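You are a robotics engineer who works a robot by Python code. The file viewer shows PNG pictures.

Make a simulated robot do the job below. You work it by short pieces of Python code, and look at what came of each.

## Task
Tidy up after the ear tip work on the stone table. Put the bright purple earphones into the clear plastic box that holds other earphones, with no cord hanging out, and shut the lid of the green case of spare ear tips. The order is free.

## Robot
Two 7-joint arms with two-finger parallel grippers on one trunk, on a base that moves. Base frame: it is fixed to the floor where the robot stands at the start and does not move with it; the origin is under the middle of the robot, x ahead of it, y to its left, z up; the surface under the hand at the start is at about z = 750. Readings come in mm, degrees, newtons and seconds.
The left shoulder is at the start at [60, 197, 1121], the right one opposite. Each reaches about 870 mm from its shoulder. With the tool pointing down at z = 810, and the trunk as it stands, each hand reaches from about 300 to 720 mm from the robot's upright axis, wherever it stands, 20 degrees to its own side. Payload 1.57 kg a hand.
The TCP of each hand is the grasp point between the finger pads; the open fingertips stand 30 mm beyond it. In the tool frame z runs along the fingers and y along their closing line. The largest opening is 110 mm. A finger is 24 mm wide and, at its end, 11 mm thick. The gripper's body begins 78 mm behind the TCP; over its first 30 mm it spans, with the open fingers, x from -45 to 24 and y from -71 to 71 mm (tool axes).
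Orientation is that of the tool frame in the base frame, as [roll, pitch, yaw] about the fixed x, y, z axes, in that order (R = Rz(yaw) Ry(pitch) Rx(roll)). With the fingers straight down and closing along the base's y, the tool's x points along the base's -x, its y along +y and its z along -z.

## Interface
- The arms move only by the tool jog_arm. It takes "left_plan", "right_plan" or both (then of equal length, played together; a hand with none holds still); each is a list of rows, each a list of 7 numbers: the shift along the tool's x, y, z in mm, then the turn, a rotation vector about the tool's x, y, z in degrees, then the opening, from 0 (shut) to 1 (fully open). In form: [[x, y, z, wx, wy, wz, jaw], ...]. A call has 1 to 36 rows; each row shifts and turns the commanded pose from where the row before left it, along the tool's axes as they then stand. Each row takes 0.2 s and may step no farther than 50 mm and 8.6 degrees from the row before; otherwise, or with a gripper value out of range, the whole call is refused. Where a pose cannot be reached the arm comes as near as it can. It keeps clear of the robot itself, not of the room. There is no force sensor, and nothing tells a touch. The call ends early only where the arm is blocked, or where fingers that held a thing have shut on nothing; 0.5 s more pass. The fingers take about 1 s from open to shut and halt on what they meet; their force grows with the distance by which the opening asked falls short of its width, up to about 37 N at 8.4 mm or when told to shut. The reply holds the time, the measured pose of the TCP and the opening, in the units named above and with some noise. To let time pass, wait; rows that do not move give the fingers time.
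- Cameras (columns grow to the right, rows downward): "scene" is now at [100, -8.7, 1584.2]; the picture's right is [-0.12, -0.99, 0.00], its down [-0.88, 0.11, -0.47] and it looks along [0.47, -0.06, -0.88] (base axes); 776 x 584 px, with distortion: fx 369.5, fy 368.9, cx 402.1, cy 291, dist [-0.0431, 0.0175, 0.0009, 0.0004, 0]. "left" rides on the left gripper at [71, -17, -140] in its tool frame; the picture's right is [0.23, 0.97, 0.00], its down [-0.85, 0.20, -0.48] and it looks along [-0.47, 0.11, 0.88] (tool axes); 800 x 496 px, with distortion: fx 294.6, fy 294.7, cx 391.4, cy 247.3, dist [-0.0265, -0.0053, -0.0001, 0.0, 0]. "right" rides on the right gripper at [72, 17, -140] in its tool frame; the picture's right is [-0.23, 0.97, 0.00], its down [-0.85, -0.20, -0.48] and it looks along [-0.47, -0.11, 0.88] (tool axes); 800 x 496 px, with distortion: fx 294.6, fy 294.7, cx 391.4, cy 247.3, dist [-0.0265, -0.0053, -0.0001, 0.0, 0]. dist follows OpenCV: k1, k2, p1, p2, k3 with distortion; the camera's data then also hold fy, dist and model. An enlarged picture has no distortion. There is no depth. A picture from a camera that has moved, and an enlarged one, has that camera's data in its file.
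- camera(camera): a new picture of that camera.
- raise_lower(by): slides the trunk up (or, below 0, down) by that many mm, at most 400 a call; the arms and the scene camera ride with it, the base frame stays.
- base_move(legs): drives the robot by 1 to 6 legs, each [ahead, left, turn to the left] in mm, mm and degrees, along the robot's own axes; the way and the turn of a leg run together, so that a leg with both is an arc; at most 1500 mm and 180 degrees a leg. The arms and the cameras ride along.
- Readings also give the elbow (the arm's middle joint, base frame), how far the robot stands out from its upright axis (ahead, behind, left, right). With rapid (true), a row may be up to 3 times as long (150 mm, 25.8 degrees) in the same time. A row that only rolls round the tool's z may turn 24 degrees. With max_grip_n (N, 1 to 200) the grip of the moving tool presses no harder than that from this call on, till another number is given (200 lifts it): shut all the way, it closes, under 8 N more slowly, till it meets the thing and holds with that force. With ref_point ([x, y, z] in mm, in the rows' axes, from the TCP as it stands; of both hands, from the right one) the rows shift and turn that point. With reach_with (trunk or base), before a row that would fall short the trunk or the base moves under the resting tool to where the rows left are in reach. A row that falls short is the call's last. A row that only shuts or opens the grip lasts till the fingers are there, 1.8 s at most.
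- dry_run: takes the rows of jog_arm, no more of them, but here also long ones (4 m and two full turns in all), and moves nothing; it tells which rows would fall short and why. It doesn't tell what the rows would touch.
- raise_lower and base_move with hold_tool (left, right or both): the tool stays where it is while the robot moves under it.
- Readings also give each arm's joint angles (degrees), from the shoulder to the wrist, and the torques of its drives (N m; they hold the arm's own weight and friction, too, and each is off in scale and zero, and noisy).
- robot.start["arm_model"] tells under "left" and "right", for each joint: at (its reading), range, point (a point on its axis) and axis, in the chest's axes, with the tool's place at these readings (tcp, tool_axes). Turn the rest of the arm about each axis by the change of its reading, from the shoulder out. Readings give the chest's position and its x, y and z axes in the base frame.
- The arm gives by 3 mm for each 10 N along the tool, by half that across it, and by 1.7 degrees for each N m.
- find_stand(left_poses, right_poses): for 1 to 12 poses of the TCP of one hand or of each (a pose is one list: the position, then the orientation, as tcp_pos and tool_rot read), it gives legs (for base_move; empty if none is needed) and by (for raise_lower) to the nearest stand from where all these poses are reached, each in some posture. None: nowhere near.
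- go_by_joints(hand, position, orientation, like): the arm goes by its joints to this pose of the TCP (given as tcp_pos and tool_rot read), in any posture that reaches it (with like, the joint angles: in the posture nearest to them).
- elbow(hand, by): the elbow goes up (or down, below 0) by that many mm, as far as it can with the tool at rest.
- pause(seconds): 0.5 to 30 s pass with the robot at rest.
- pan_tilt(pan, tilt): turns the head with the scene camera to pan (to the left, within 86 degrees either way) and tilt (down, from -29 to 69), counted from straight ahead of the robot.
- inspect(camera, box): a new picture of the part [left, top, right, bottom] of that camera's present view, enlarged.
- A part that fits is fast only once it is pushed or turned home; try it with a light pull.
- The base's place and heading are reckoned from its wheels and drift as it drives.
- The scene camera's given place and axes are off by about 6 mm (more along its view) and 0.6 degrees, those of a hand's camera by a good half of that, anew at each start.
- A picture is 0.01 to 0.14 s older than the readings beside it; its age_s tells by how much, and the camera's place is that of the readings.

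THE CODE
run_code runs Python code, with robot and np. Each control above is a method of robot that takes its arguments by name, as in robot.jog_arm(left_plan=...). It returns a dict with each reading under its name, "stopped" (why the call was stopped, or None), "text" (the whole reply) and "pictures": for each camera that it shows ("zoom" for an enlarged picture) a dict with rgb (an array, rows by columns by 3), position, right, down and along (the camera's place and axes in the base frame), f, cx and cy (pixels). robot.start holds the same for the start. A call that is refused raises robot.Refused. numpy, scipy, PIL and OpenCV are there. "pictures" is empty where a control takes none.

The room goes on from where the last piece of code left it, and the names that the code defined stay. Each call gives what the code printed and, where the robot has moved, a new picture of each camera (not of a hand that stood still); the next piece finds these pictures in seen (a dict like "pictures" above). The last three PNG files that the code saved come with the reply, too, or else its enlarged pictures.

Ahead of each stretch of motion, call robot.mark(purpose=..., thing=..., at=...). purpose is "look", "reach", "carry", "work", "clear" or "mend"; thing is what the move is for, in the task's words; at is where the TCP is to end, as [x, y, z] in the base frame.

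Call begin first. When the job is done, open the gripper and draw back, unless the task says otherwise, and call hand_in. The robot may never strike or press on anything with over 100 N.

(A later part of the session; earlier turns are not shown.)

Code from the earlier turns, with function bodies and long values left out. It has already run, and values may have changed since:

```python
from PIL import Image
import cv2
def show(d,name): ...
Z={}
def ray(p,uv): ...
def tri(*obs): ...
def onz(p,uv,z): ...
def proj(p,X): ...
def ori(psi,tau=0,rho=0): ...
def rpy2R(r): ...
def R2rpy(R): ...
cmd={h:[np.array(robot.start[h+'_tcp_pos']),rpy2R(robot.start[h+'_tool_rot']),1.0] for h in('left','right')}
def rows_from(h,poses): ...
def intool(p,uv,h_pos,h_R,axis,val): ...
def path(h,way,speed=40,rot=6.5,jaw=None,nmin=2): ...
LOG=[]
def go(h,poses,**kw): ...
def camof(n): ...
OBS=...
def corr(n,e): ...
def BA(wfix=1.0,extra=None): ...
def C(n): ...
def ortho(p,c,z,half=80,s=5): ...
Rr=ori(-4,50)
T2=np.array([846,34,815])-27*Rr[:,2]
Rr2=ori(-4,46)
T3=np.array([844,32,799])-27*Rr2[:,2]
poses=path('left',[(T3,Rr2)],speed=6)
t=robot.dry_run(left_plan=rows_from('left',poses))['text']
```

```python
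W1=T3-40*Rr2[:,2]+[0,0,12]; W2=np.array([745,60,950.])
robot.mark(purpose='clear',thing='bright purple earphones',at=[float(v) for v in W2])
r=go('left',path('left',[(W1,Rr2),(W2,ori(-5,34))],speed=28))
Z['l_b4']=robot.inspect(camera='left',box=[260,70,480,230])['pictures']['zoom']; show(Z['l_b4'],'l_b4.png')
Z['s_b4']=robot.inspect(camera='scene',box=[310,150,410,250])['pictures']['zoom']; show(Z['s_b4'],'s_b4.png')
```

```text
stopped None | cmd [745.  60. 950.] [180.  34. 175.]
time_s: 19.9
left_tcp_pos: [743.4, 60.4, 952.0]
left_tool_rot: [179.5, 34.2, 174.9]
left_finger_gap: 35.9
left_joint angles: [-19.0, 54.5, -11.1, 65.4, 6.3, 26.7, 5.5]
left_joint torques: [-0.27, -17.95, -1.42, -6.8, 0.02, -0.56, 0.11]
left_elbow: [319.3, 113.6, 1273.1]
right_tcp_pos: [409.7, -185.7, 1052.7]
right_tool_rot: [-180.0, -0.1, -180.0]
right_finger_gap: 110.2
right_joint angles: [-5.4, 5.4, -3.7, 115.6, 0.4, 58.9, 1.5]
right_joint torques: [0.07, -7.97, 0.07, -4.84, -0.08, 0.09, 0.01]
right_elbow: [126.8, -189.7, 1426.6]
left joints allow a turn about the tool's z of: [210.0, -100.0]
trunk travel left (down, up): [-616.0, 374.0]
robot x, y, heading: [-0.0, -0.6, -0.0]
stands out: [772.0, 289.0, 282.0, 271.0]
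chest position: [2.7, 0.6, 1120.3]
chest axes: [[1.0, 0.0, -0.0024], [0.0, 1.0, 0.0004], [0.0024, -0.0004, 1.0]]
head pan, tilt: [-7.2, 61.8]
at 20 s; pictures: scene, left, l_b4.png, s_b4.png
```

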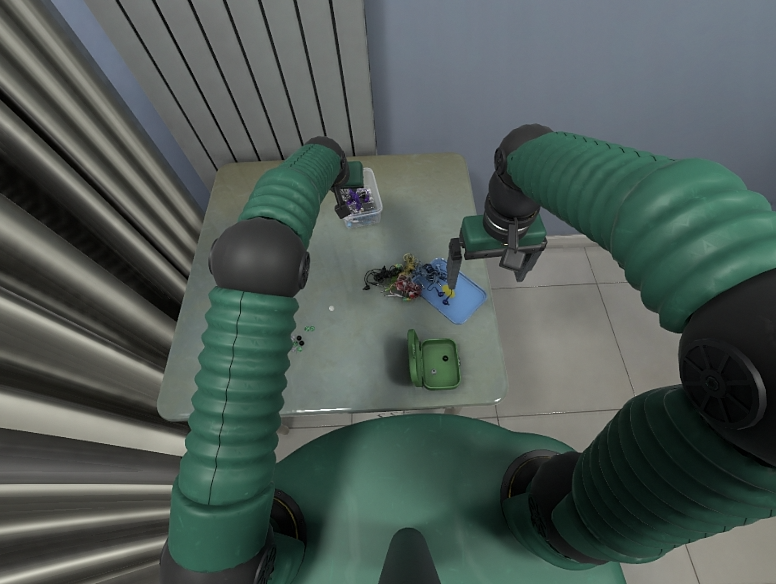

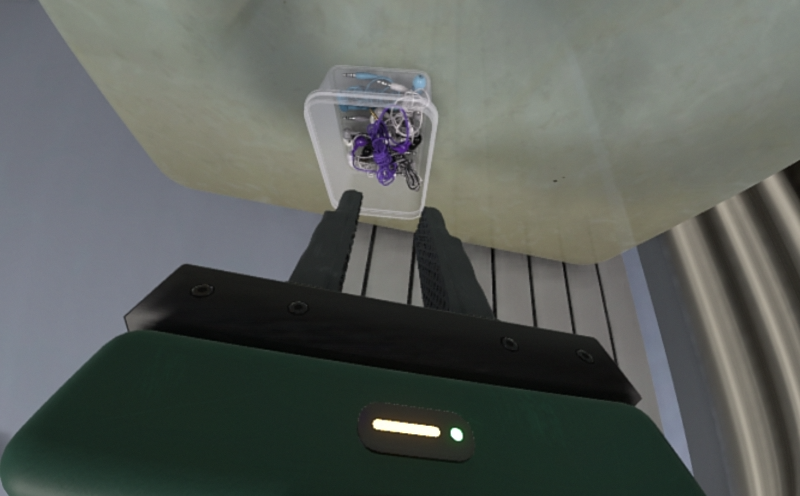

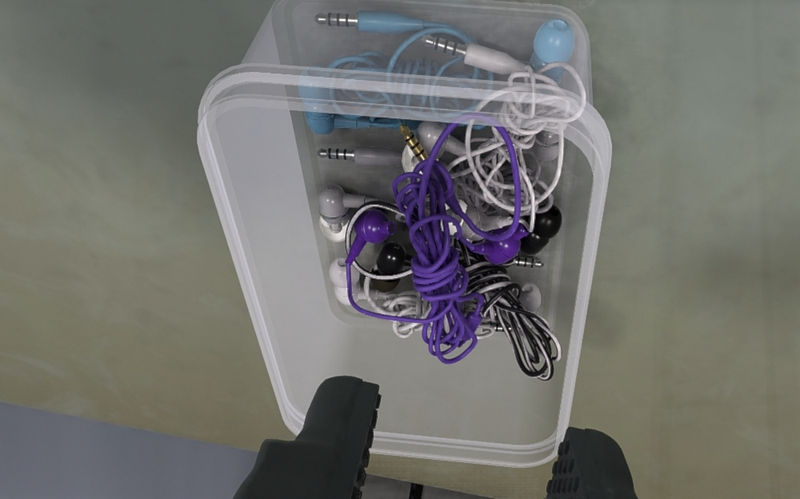

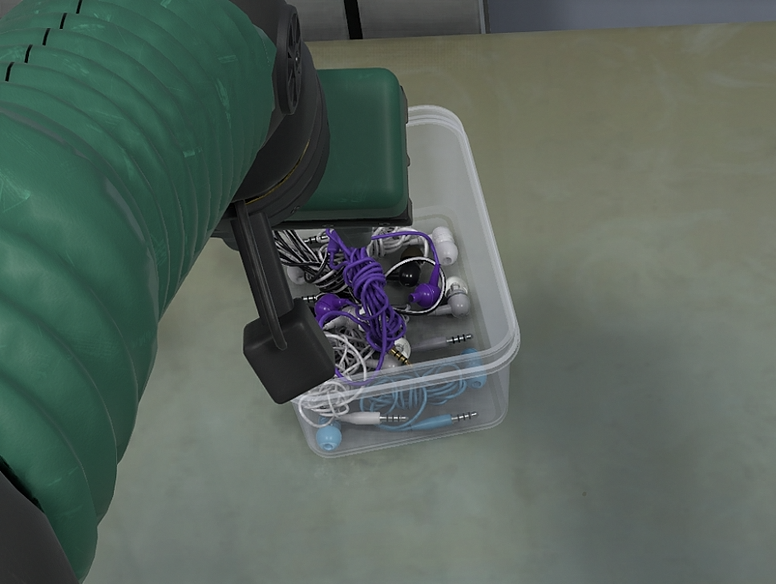

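```python
Rc=ori(-4,0)
pl=path('left',[(np.array([530,230,1020.]),ori(0,5))],speed=34,jaw=1.0)
pr=path('right',[(np.array([352,-12,935.]),Rc)],speed=34,jaw=0.0,nmin=len(pl))
print(len(pl),len(pr))
print(robot.dry_run(right_plan=rows_from('right',pr+[((352,-10,875),Rc,0),((348,-80,885),Rc,0),((345,-135,825),Rc,0)]))['text'])
t=robot.dry_run(left_plan=rows_from('left',pl),right_plan=rows_from('right',pr))['text']; print(t)
assert 'every row' in t
robot.mark(purpose='reach',thing='lid of the green case',at=[352.,-12.,875.])
r=robot.jog_arm(left_plan=rows_from('left',pl),right_plan=rows_from('right',pr)); LOG.append(r); print(r['text'])
cmd['left']=list(pl[-1]);cmd['right']=list(pr[-1])
Z['s_b5']=robot.inspect(camera='scene',box=[325,160,395,235])['pictures']['zoom']; show(Z['s_b5'],'s_b5.png')
Z['r_c2']=robot.inspect(camera='right',box=[100,0,440,260])['pictures']['zoom']; show(Z['r_c2'],'r_c2.png')
```

```text
11 11
every row is in reach
every row is in reach
time_s: 23.4
left_tcp_pos: [528.3, 230.0, 1021.5]
left_tool_rot: [179.7, 5.0, 179.8]
left_finger_gap: 109.8
left_joint angles: [-4.0, 24.7, -10.4, 95.6, 5.4, 55.0, -8.3]
left_joint torques: [-0.88, -12.84, -0.35, -5.95, 0.02, 0.06, 0.06]
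left_elbow: [224.0, 190.7, 1388.5]
right_tcp_pos: [352.6, -10.8, 937.7]
right_tool_rot: [179.9, 0.3, 175.8]
right_finger_gap: 0.0
right_joint angles: [-26.9, 17.7, 6.4, 125.3, -3.5, 36.8, 40.0]
right_joint torques: [0.15, -9.8, 0.37, -3.5, -0.05, 0.08, -0.02]
right_elbow: [173.3, -137.0, 1406.2]
left joints allow a turn about the tool's z of: [210.0, -190.0]
right joints allow a turn about the tool's z of: [0.0, -260.0]
trunk travel left (down, up): [-616.0, 374.0]
robot x, y, heading: [-0.0, -0.6, -0.0]
stands out: [567.0, 289.0, 302.0, 287.0]
chest position: [1.8, 0.5, 1119.9]
chest axes: [[1.0, 0.0, -0.002], [0.0, 1.0, -0.0007], [0.002, 0.0007, 1.0]]
head pan, tilt: [-7.2, 61.8]
at 23 s; pictures: scene, right, left, s_b5.png, r_c2.png
```

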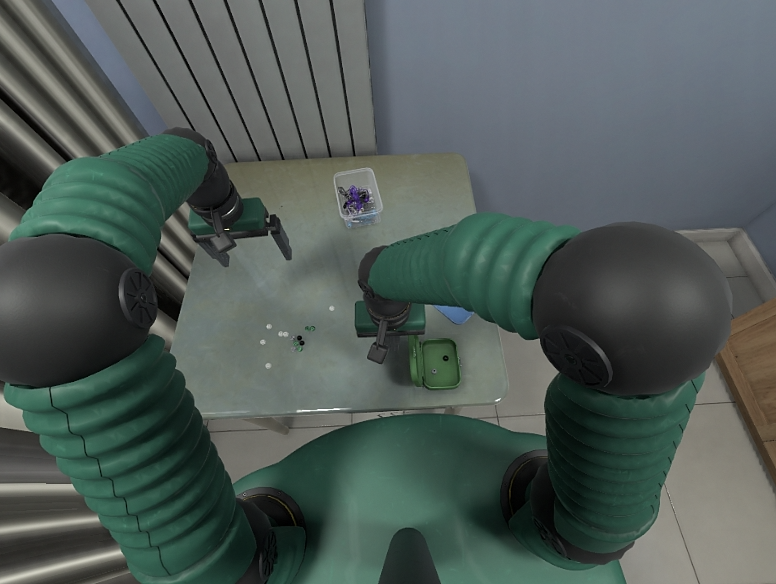

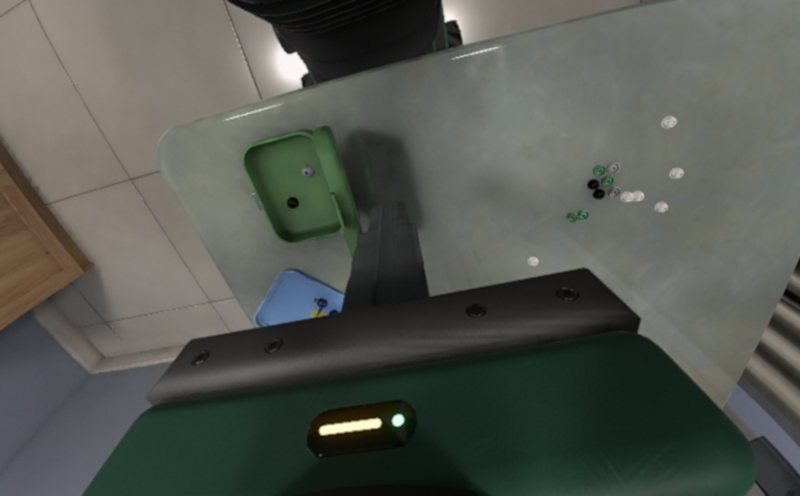

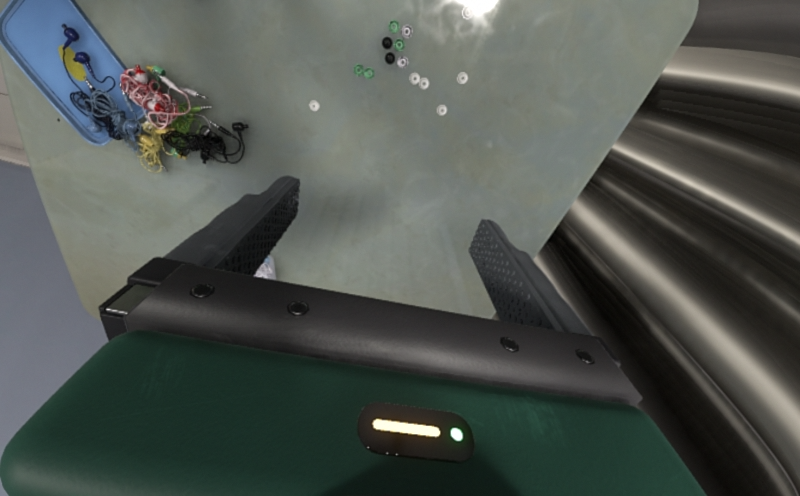

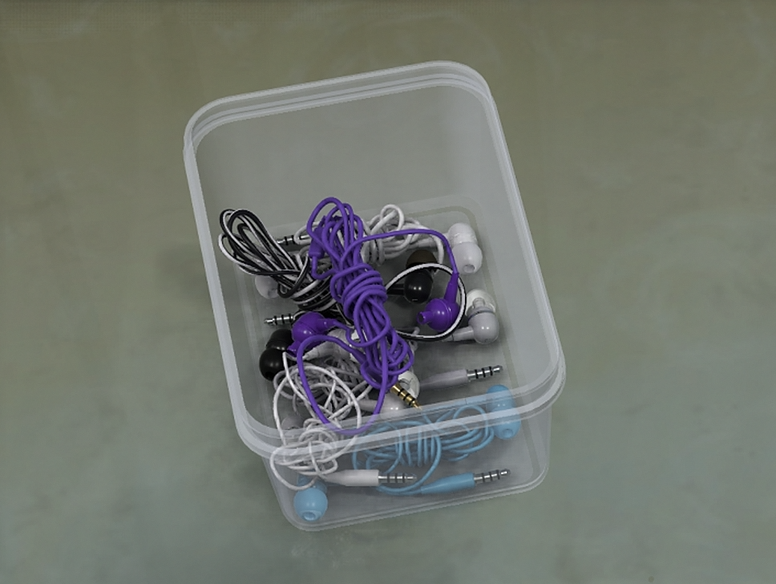

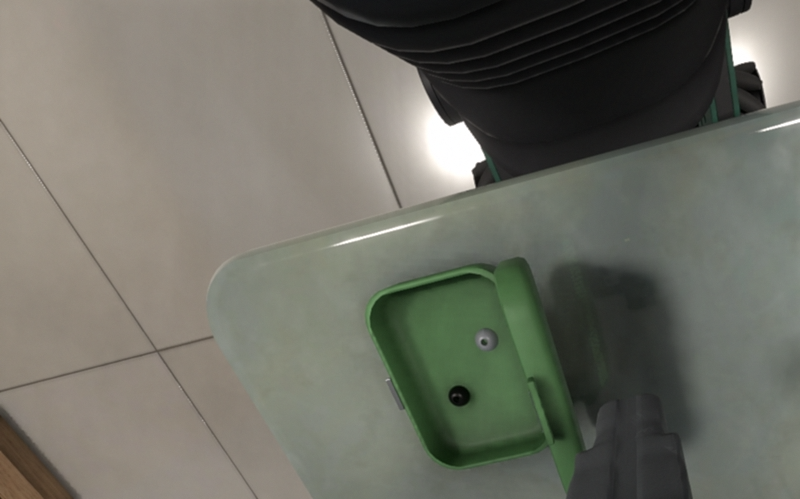

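```python
Z['R5']=seen['right']
Z['r_c3']=robot.inspect(camera='right',box=[220,115,430,260])['pictures']['zoom']; show(Z['r_c3'],'r_c3.png')
Z['r_t3']=robot.inspect(camera='right',box=[510,110,710,275])['pictures']['zoom']; show(Z['r_t3'],'r_t3.png')
for k,o in {'farend':[('s_b5',(330,199)),('l_b4',(450,362))],'loop':[('s_b5',(350,433)),('l_b4',(478,116))],'loop2':[('s_b5',(298,355)),('l_b4',(519,205))],'cordA':[('s_b5',(440,233)),('l_b4',(353,305))],'wrap':[('s_b5',(360,287)),('l_b4',(438,272))]}.items():
    P,e=tri(*[(C(n),uv) for n,uv in o]); print(k,P,e)
```

```text
farend [888.1  50.9 800.5] [0.0, 0.0]
loop [783.2  49.8 792.9] [1.5, 1.5]
loop2 [765.5  62.6 850.8] [2.1, 2.1]
cordA [872.7  11.4 793.7] [0.1, 0.1]
wrap [847.5  42.4 795.3] [0.5, 0.5]
at 23 s; pictures: r_c3.png, r_t3.png
```

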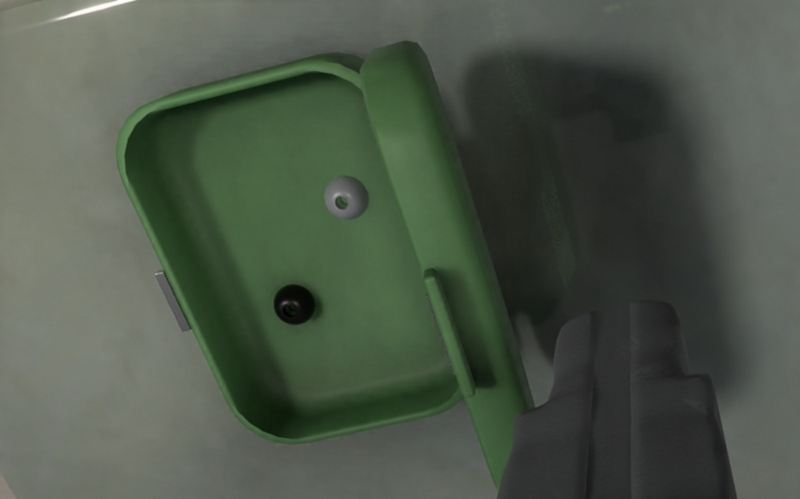

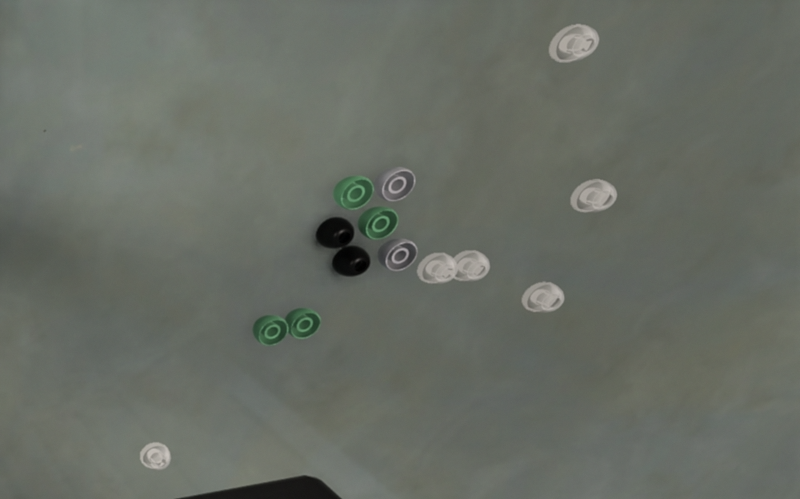

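```python
# loop check: follow the scene ray of the loop and project it into the low side view
for uv in [(298,355),(310,395),(350,433)]:
    print(uv,[(z,proj(C('l_b3'),onz(C('s_b5'),uv,z)).round()) for z in(790,800,810,850)])
OBS['black'].append(('r_c3',(289,309)));OBS['grey'].append(('r_c3',(342,202)))
OBS['catch1'].append(('r_c3',(186,329)));OBS['catch2'].append(('r_c3',(159,273)))
OBS['tab1'].append(('r_c3',(469,393)));OBS['tab2'].append(('r_c3',(430,277)))
OBS['green1'].append(('r_t3',(272,331)));OBS['green2'].append(('r_t3',(305,324)));OBS['cleartip'].append(('r_t3',(155,456)))
OBS['w1'].append(('r_t3',(543,297)));OBS['w2'].append(('r_t3',(594,196)))
E,X=BA()
Hc=(X['hinge1']+X['hinge2'])/2; cat=(X['catch1']+X['catch2'])/2; tab=(X['tab1']+X['tab2'])/2
ax=X['hinge1']-X['hinge2']; ax[2]=0; ax/=np.linalg.norm(ax); U=np.array([ax[1],-ax[0],0]); Wz=np.array([0,0,1.])
print(Hc,np.degrees(np.arctan2(ax[1],ax[0])),'catch',(cat-Hc)@U,(cat-Hc)@ax,cat[2],'tab',(tab-Hc)@U,(tab-Hc)@ax,(tab-Hc)[2])
def lidpt(a,b,th,s=0):
    t=np.radians(th); return Hc+U*(a*np.cos(t)-b*np.sin(t))+Wz*(a*np.sin(t)+b*np.cos(t))+ax*s
def rr(a0,a1,hl,r=18):
    o=[]
    for (ca,cs,t0) in[(a1-r,hl-r,0),(a0+r,hl-r,90),(a0+r,-hl+r,180),(a1-r,-hl+r,270)]:
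        o+=[(ca+r*np.cos(np.radians(t)),cs+r*np.sin(np.radians(t))) for t in np.linspace(t0,t0+90,6)]
    return o
def overlay(n,th,h=15):
    p=C(n); im=p['rgb'].copy()
    for b,t,col in[(0,0,(255,255,0)),(0,th,(255,0,0)),(h,th,(0,200,255))]:
        cv2.polylines(im,[np.array([proj(p,lidpt(a,b,t,s)) for a,s in rr(1.5,85,57)]).astype(int)],True,col,1)
    return im
for n in('r_case','r_c3','s_case2'): Image.fromarray(overlay(n,103)).save('o_'+n+'.png')
```

```text
(298, 355) [(790, array([509., 313.])), (800, array([513., 332.])), (810, array([517., 354.])), (850, array([543., 492.]))]
(310, 395) [(790, array([520., 281.])), (800, array([524., 300.])), (810, array([530., 322.])), (850, array([568., 476.]))]
(350, 433) [(790, array([491., 231.])), (800, array([494., 249.])), (810, array([498., 271.])), (850, array([527., 437.]))]
cost 19.571363317187615 {'scene': [np.float64(-0.89), np.float64(-4.27), np.float64(-3.5), np.float64(0.29), np.float64(-0.63), np.float64(0.23)], 'left': [np.float64(0.1), np.float64(1.35), np.float64(1.32), np.float64(-0.38), np.float64(-0.15), np.float64(0.14)], 'right': [np.float64(-3.68), np.float64(0.74), np.float64(0.49), np.float64(0.31), np.float64(0.5), np.float64(0.14)]}
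jacktip [454.1 113.3 752.4] [0.9 0.7 1.4]
jackbase [466.8 107.7 753.7] [0.9 0.7 1.4]
budA [458.5  68.2 756.5] [0.8 0.7 1.4]
budB [534.6  93.3 756.1] [1.  0.7 1.3]
stemB [517.8  93.  756.4] [0.9 0.7 1.4]
stemA [471.6  56.9 757. ] [0.9 0.7 1.3]
wrap [503.8  82.3 757.3] [0.9 0.7 1.3]
cleartip [525.1 128.2 752.7] [1.  0.7 1.4]
green1 [474.1 176.8 757.9] [0.9 0.7 1.4]
green2 [474.9 189.7 757.6] [0.9 0.7 1.5]
black [ 359.5 -132.2  759. ] [1.1 1.  2.1]
grey [331.4 -99.7 760.8] [1.  1.  2.1]
catch1 [ 352.1 -160.9  772.8] [1.1 1.1 2. ]
catch2 [ 332.7 -159.1  773.6] [1.1 1.1 2. ]
tab1 [364.7 -54.8 865.2] [1.  0.9 1.7]
tab2 [335.7 -52.9 864.7] [0.9 0.9 1.7]
hinge1 [378.5 -75.3 775.6] [1.1 1.1 3.5]
hinge2 [318.4 -70.9 776.6] [1.  1.1 3.1]
w1 [493.8 284.9 754.1] [1.  1.  1.6]
w2 [454.5 297.7 754.2] [1.  1.1 1.6]
bluejack [788.1  -5.9 754.9] [2.5 1.2 3. ]
bluebud [781.2  68.5 757. ] [5.7 1.1 8.2]
wbud [833.8  45.4 777.2] [6.9 1.3 8.5]
[348.5 -73.1 776.1] -4.172329324055561 catch 87.14831322751472 0.24653929595051358 773.1659249007114 tab -19.31065651655196 0.2904624673029587 88.8198165517075
at 23 s; pictures: o_r_case.png, o_r_c3.png, o_s_case2.png
```

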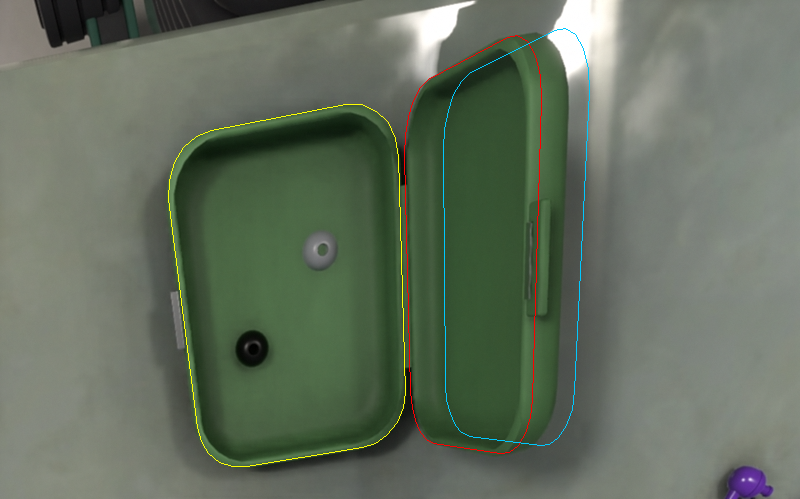

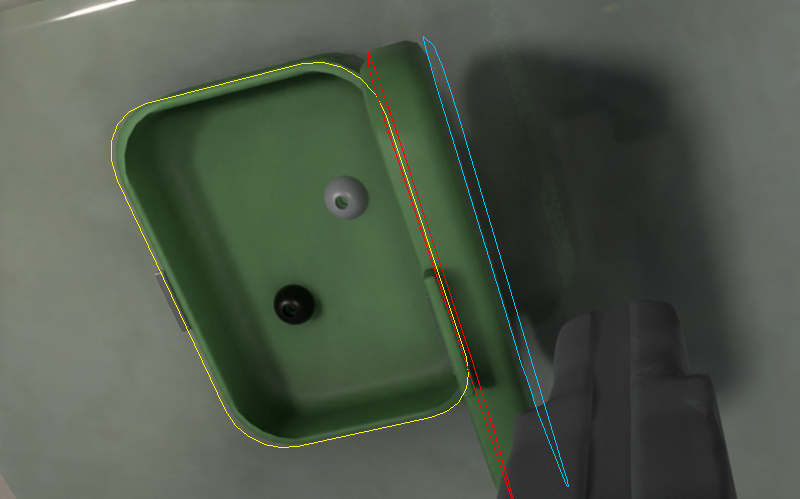

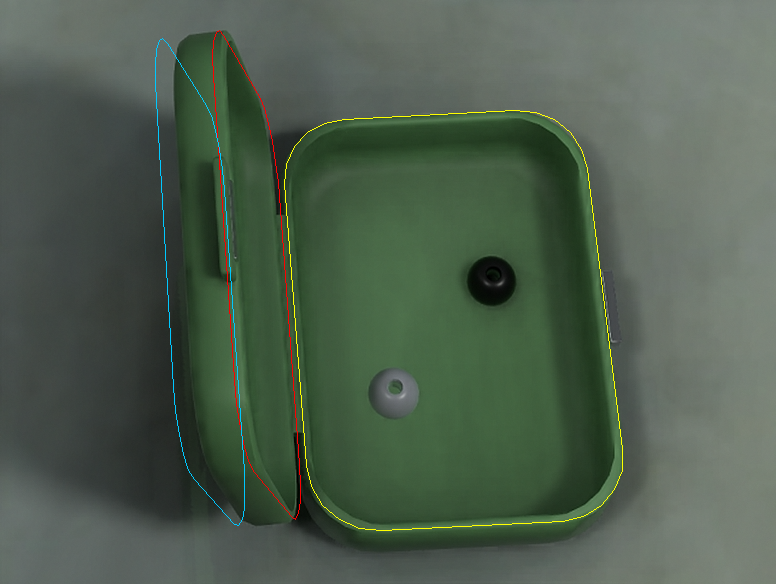

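```python
Hc[2]=774.5
def tcp_at(th,a=71,b=15): return lidpt(a,b,th)-11*U+30*Wz
off=np.array([0,-1,-1.5])
robot.mark(purpose='work',thing='lid of the green case',at=[float(v) for v in tcp_at(0)])
st=tcp_at(102)-10*U+off
way=[(st+[0,3,15],Rc),(st,Rc)]+[(tcp_at(t)+off,Rc) for t in (100,90,80,70,60,50)]
r=go('right',path('right',way,speed=11))
Z['r_c4']=robot.inspect(camera='right',box=[220,80,520,290])['pictures']['zoom']; Image.fromarray(overlay('r_c4',50)).save('r_c4.png')
Z['s_c4']=robot.inspect(camera='scene',box=[380,305,490,405])['pictures']['zoom']; Image.fromarray(overlay('s_c4',50)).save('s_c4.png')
```

```text
stopped None | cmd [346.8 -97.2 867. ] [180.   0. 176.]
time_s: 27.2
left_tcp_pos: [528.1, 230.1, 1021.3]
left_tool_rot: [179.7, 5.0, 179.8]
left_finger_gap: 109.8
left_joint angles: [-4.0, 24.6, -10.4, 95.8, 5.4, 54.9, -8.4]
left_joint torques: [-0.61, -12.86, -0.45, -5.87, 0.01, 0.0, 0.1]
left_elbow: [221.8, 190.7, 1392.0]
right_tcp_pos: [347.7, -98.2, 868.6]
right_tool_rot: [180.0, 0.0, 175.9]
right_finger_gap: 0.0
right_joint angles: [-15.0, 24.0, 4.6, 135.2, -5.4, 20.7, 28.4]
right_joint torques: [0.06, -9.9, 0.35, -2.08, -0.07, 0.09, 0.02]
right_elbow: [213.4, -153.7, 1387.6]
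right joints allow a turn about the tool's z of: [60.0, -260.0]
trunk travel left (down, up): [-616.0, 374.0]
robot x, y, heading: [-0.0, -0.6, -0.0]
stands out: [566.0, 289.0, 302.0, 279.0]
chest position: [1.9, 0.2, 1119.9]
chest axes: [[1.0, 0.0, -0.0022], [0.0, 1.0, -0.0004], [0.0022, 0.0004, 1.0]]
head pan, tilt: [-7.2, 61.8]
at 27 s; pictures: scene, right, r_c4.png, s_c4.png
```

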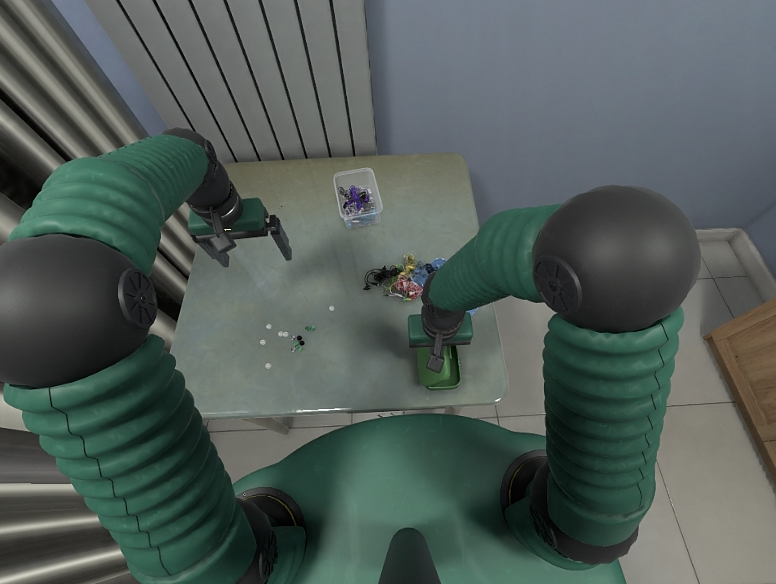

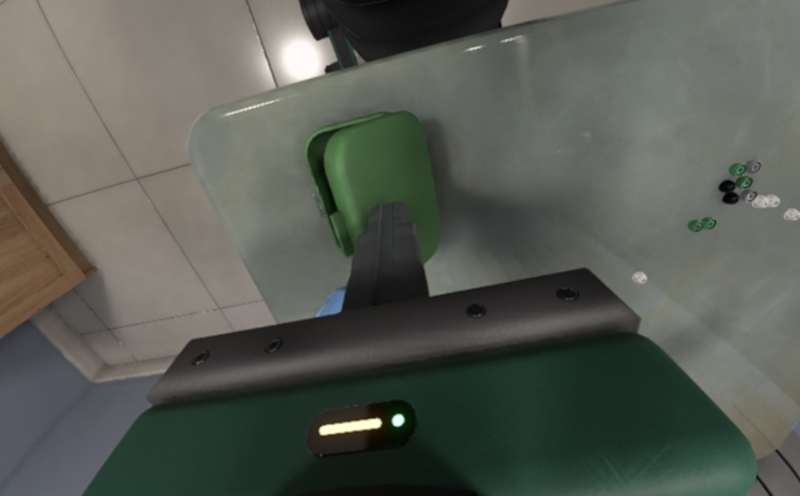

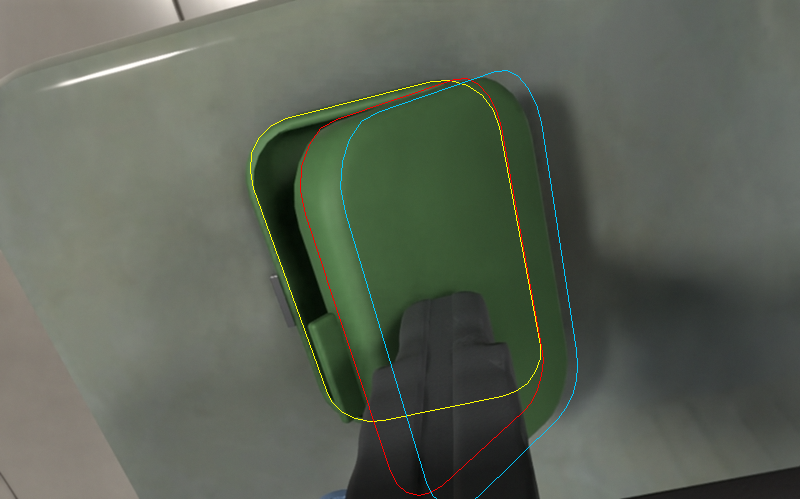

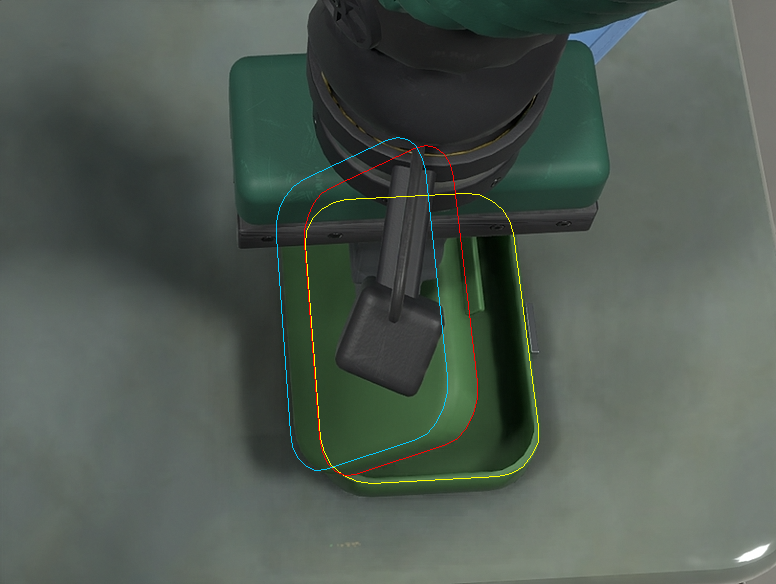

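```python
off=np.array([-0.5,0,-1.5])
way=[(tcp_at(t,a)+off,Rc) for t,a in ((40,72),(30,73),(20,74),(10,75),(4,75))]
poses=path('right',way,speed=10)
e=tcp_at(0,75)+off
poses+=[(e+[0,0,dz],Rc,0) for dz in(2.5,0,-1.5,-3,-3)]
t=robot.dry_run(right_plan=rows_from('right',poses))['text']; print(t); assert 'every row' in t
r=go('right',poses)
Z['r_c5']=robot.inspect(camera='right',box=[290,90,530,300])['pictures']['zoom']; show(Z['r_c5'],'r_c5.png')
Z['s_c5']=robot.inspect(camera='scene',box=[400,330,480,400])['pictures']['zoom']; show(Z['s_c5'],'s_c5.png')
```

```text
every row is in reach
stopped None | cmd [ 343.3 -136.9  815. ] [180.   0. 176.]
time_s: 29.9
left_tcp_pos: [528.5, 230.9, 1021.3]
left_tool_rot: [179.6, 5.1, 179.9]
left_finger_gap: 109.8
left_joint angles: [-4.0, 24.7, -10.4, 95.8, 5.4, 54.8, -8.4]
left_joint torques: [-0.2, -12.34, -0.57, -6.09, 0.08, 0.01, 0.09]
left_elbow: [221.8, 190.7, 1392.0]
right_tcp_pos: [344.1, -137.4, 819.0]
right_tool_rot: [-179.9, 0.0, 175.9]
right_finger_gap: 0.0
right_joint angles: [-9.9, 33.0, 2.2, 136.9, -7.6, 10.0, 23.5]
right_joint torques: [-0.55, -8.68, 0.36, -0.61, 0.0, -0.03, 0.07]
right_elbow: [256.8, -161.7, 1364.2]
right joints allow a turn about the tool's z of: [130.0, -260.0]
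trunk travel left (down, up): [-616.0, 374.0]
robot x, y, heading: [-0.0, -0.6, -0.0]
stands out: [566.0, 289.0, 302.0, 274.0]
chest position: [1.4, 0.2, 1120.1]
chest axes: [[1.0, 0.0, -0.0017], [0.0, 1.0, -0.0003], [0.0017, 0.0003, 1.0]]
head pan, tilt: [-7.2, 61.8]
at 30 s; pictures: scene, right, r_c5.png, s_c5.png
```

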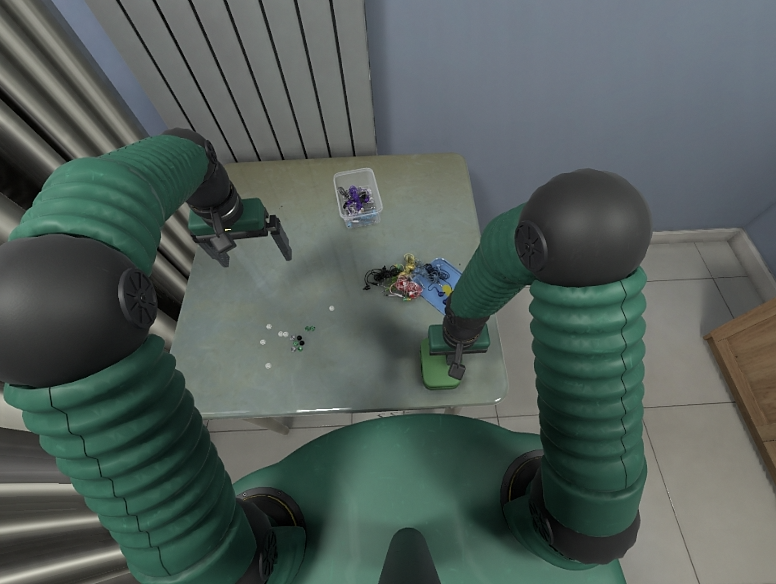

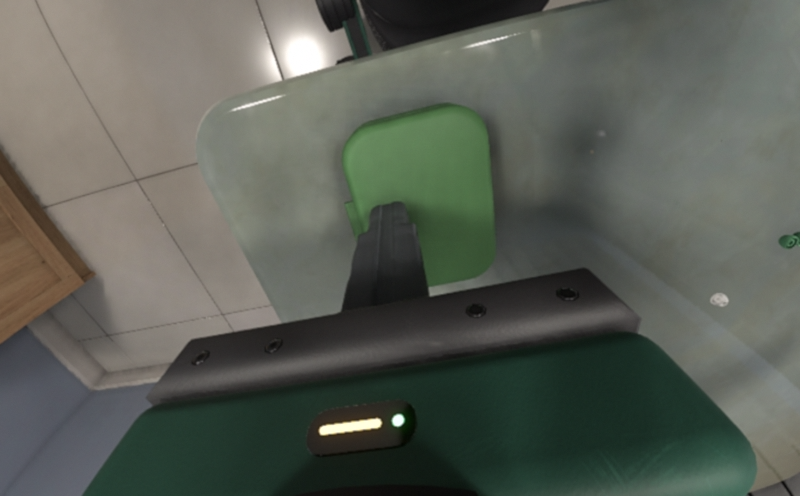

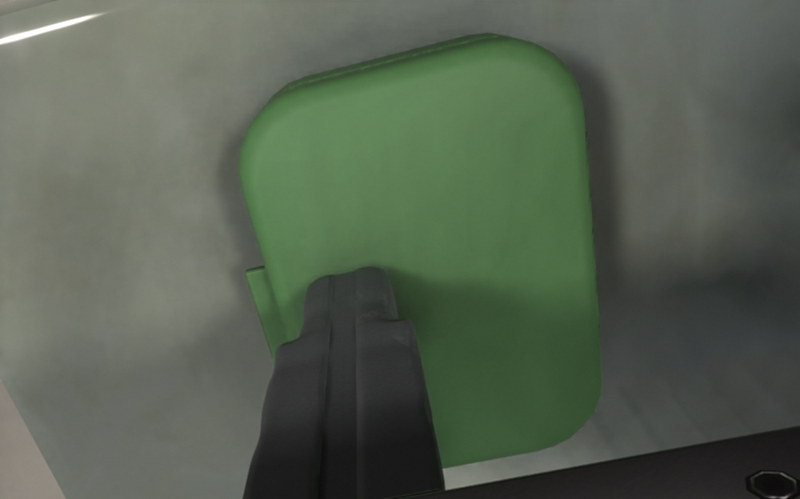

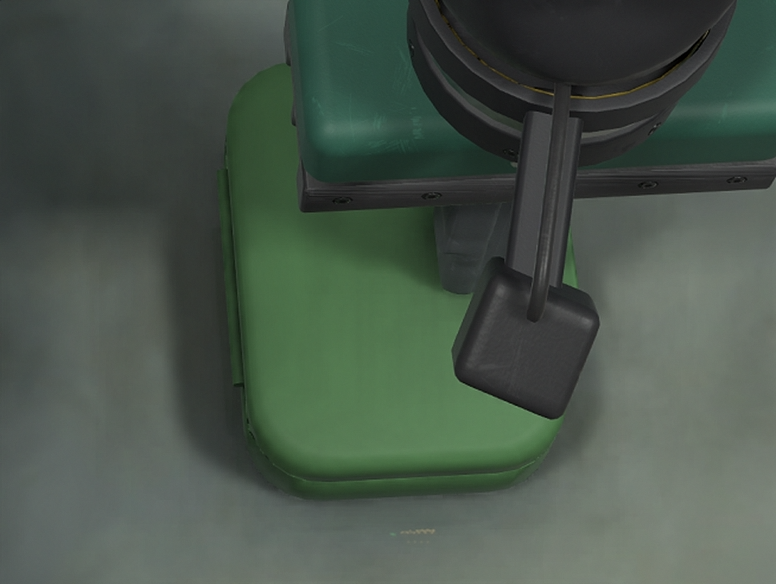

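```python
Z['r_c5b']=robot.inspect(camera='right',box=[330,95,480,190])['pictures']['zoom']; show(Z['r_c5b'],'r_c5b.png')
r=go('right',[(e+[0,0,dz],Rc,0) for dz in(-4.5,-6,-6)])
Z['r_c6']=robot.inspect(camera='right',box=[330,95,480,190])['pictures']['zoom']; show(Z['r_c6'],'r_c6.png')
Z['s_c6']=robot.inspect(camera='scene',box=[400,330,480,400])['pictures']['zoom']; show(Z['s_c6'],'s_c6.png')
```

```text
stopped None | cmd [ 343.3 -136.9  812. ] [180.   0. 176.]
time_s: 30.6
left_tcp_pos: [528.0, 231.0, 1021.5]
left_tool_rot: [179.7, 5.1, 179.9]
left_finger_gap: 109.8
left_joint angles: [-4.0, 24.7, -10.4, 95.7, 5.4, 54.8, -8.4]
left_joint torques: [-0.3, -12.5, -0.68, -5.92, 0.06, -0.08, 0.06]
left_elbow: [221.1, 191.5, 1391.3]
right_tcp_pos: [344.1, -137.4, 818.8]
right_tool_rot: [-179.9, 0.1, 175.9]
right_finger_gap: 0.0
right_joint angles: [-10.0, 33.2, 2.2, 136.8, -7.7, 9.9, 23.5]
right_joint torques: [-0.54, -5.11, 0.82, -0.48, 0.03, -0.1, 0.01]
right_elbow: [256.8, -161.7, 1364.2]
right joints allow a turn about the tool's z of: [130.0, -260.0]
trunk travel left (down, up): [-616.0, 374.0]
robot x, y, heading: [-0.0, -0.6, -0.0]
stands out: [565.0, 289.0, 302.0, 274.0]
chest position: [0.1, -0.2, 1120.7]
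chest axes: [[1.0, 0.0, -0.0009], [0.0, 1.0, -0.0005], [0.0009, 0.0005, 1.0]]
head pan, tilt: [-7.2, 61.8]
at 31 s; pictures: scene, r_c5b.png, r_c6.png, s_c6.png
```

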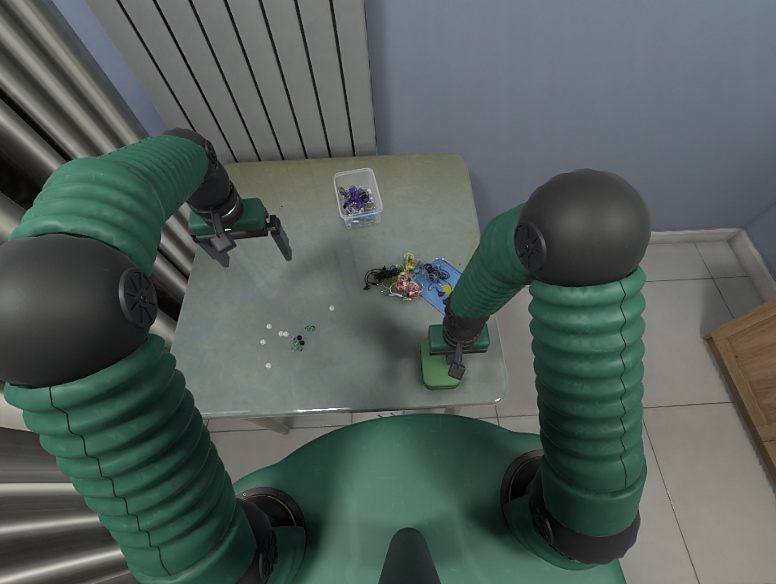

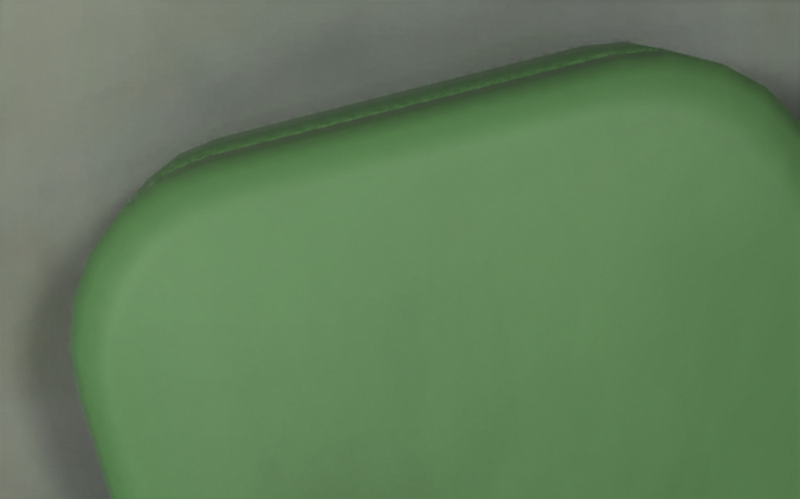

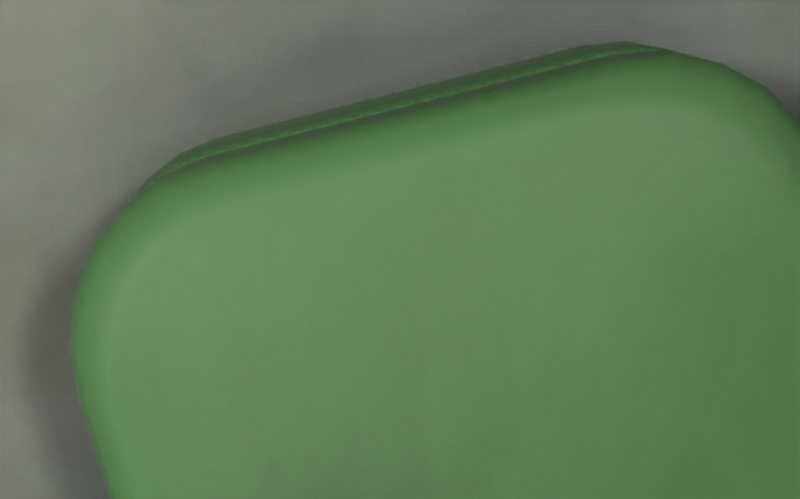

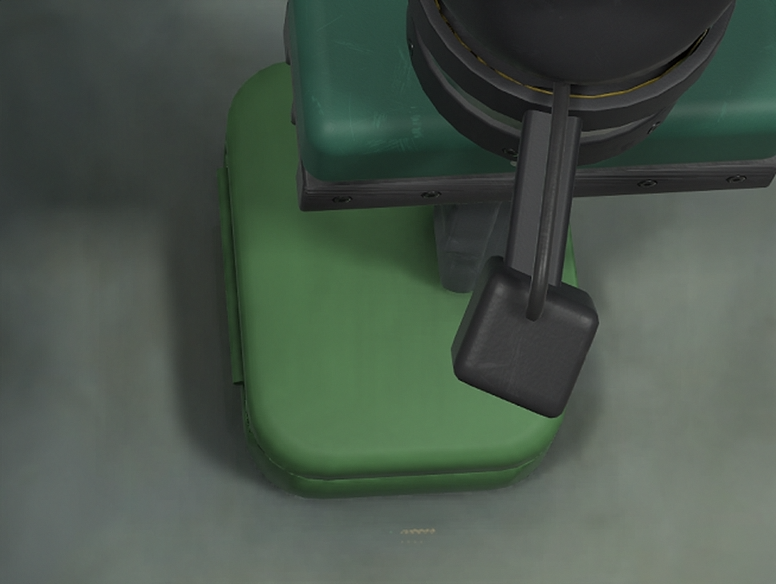

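```python
F=np.array([380,-290,970.])
robot.mark(purpose='clear',thing='lid of the green case',at=[float(v) for v in F])
poses=path('right',[(e+[0,0,40],Rc),(F,Rc)],speed=32)
n=len(poses); poses=[(p,R,float(np.clip((i-1)/(n-3),0,1))) for i,(p,R,_) in enumerate(poses)]
t=robot.dry_run(right_plan=rows_from('right',poses))['text']; print(t); assert 'every row' in t
r=go('right',poses)
Z['R7']=robot.camera(camera='right')['pictures']['right']; u,v=proj(C('R7'),[345,-120,775]); print(u,v)
Z['r_c7']=robot.inspect(camera='right',box=[int(u-90),max(0,int(v-70)),int(u+90),int(v+70)])['pictures']['zoom']; show(Z['r_c7'],'r_c7.png')
Z['s_c7']=robot.inspect(camera='scene',box=[400,330,480,400])['pictures']['zoom']; show(Z['s_c7'],'s_c7.png')
Z['s_all2']=robot.inspect(camera='scene',box=[240,150,520,420])['pictures']['zoom']; show(Z['s_all2'],'s_all2.png')
```

```text
every row is in reach
stopped None | cmd [ 380. -290.  970.] [180.   0. 176.]
time_s: 33.6
left_tcp_pos: [529.0, 230.1, 1021.4]
left_tool_rot: [179.7, 5.0, 179.9]
left_finger_gap: 109.8
left_joint angles: [-4.0, 24.7, -10.4, 95.7, 5.4, 54.9, -8.4]
left_joint torques: [-0.53, -13.13, -0.75, -5.86, 0.08, -0.02, 0.09]
left_elbow: [221.4, 193.1, 1390.6]
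right_tcp_pos: [382.1, -288.6, 971.5]
right_tool_rot: [-179.9, 0.1, 176.0]
right_finger_gap: 109.8
right_joint angles: [16.0, 10.9, 0.1, 126.1, -0.1, 42.7, -11.9]
right_joint torques: [-0.24, -8.17, 0.29, -3.8, -0.12, 0.03, 0.05]
right_elbow: [150.5, -224.3, 1418.8]
right joints allow a turn about the tool's z of: [190.0, -170.0]
trunk travel left (down, up): [-616.0, 374.0]
robot x, y, heading: [-0.0, -0.6, -0.0]
stands out: [566.0, 289.0, 301.0, 361.0]
chest position: [2.2, -0.4, 1119.2]
chest axes: [[1.0, 0.0, -0.0021], [0.0, 1.0, 0.0003], [0.0021, -0.0003, 1.0]]
head pan, tilt: [-7.2, 61.8]
542.8865445634272 77.78453028506337
at 34 s; pictures: scene, right, r_c7.png, s_c7.png, s_all2.png
```

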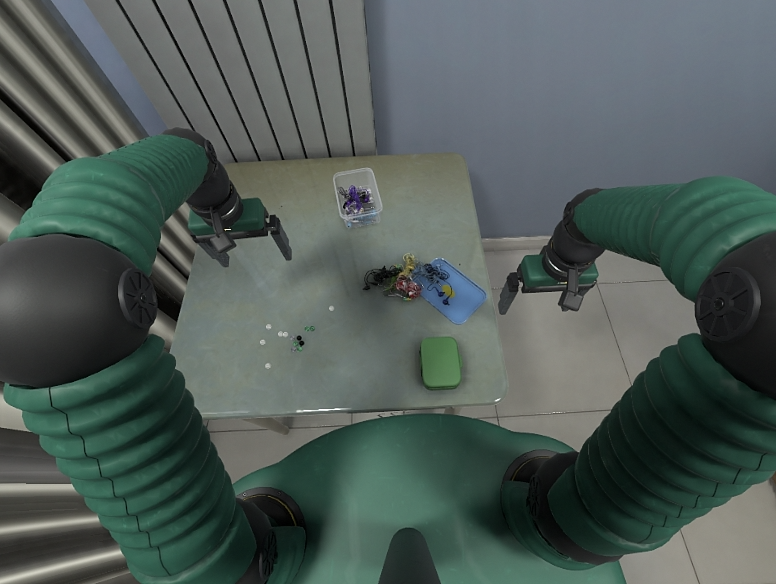

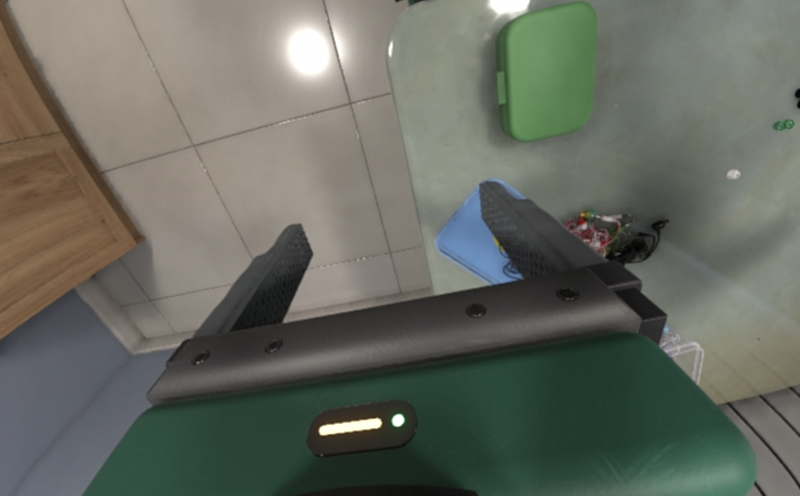

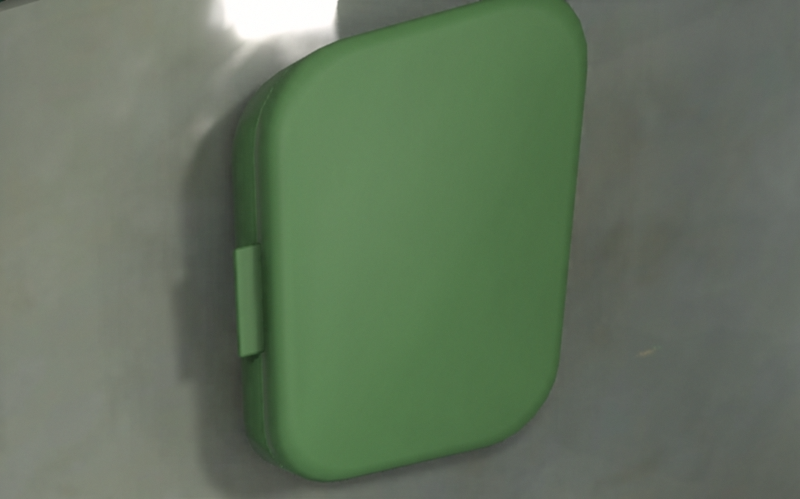

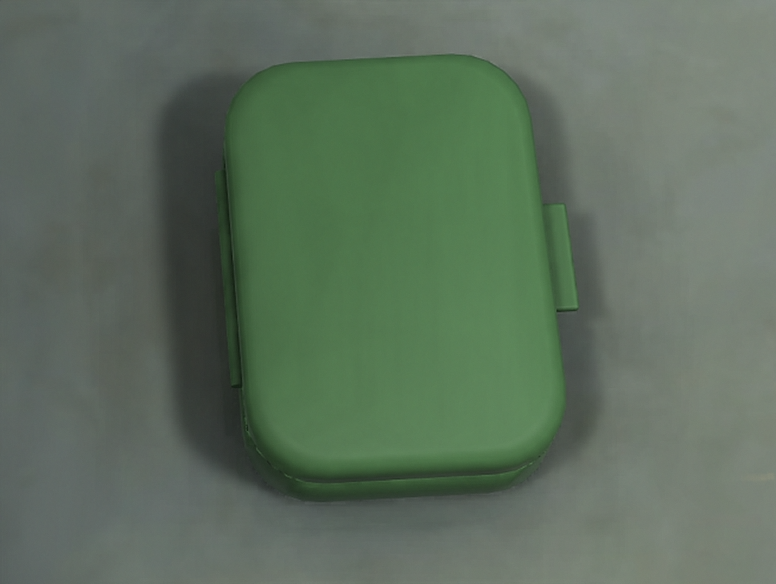

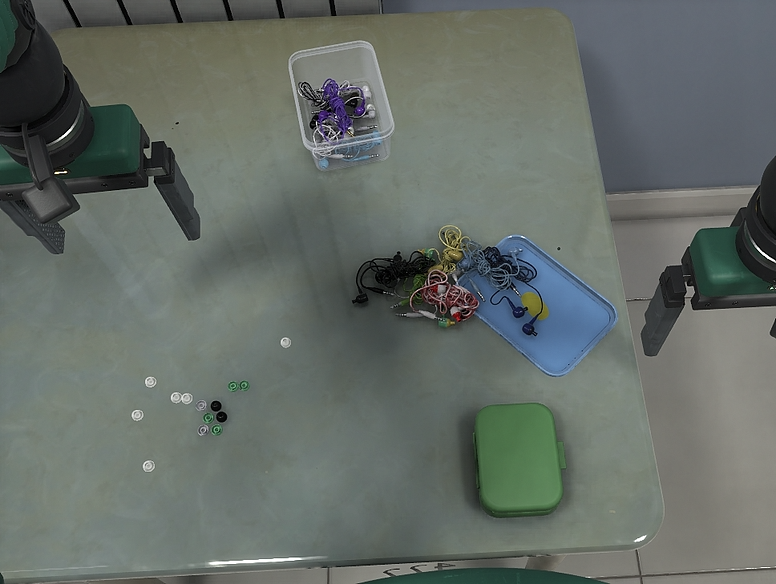

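Request:
hand_in()

```text
Handed in.
```

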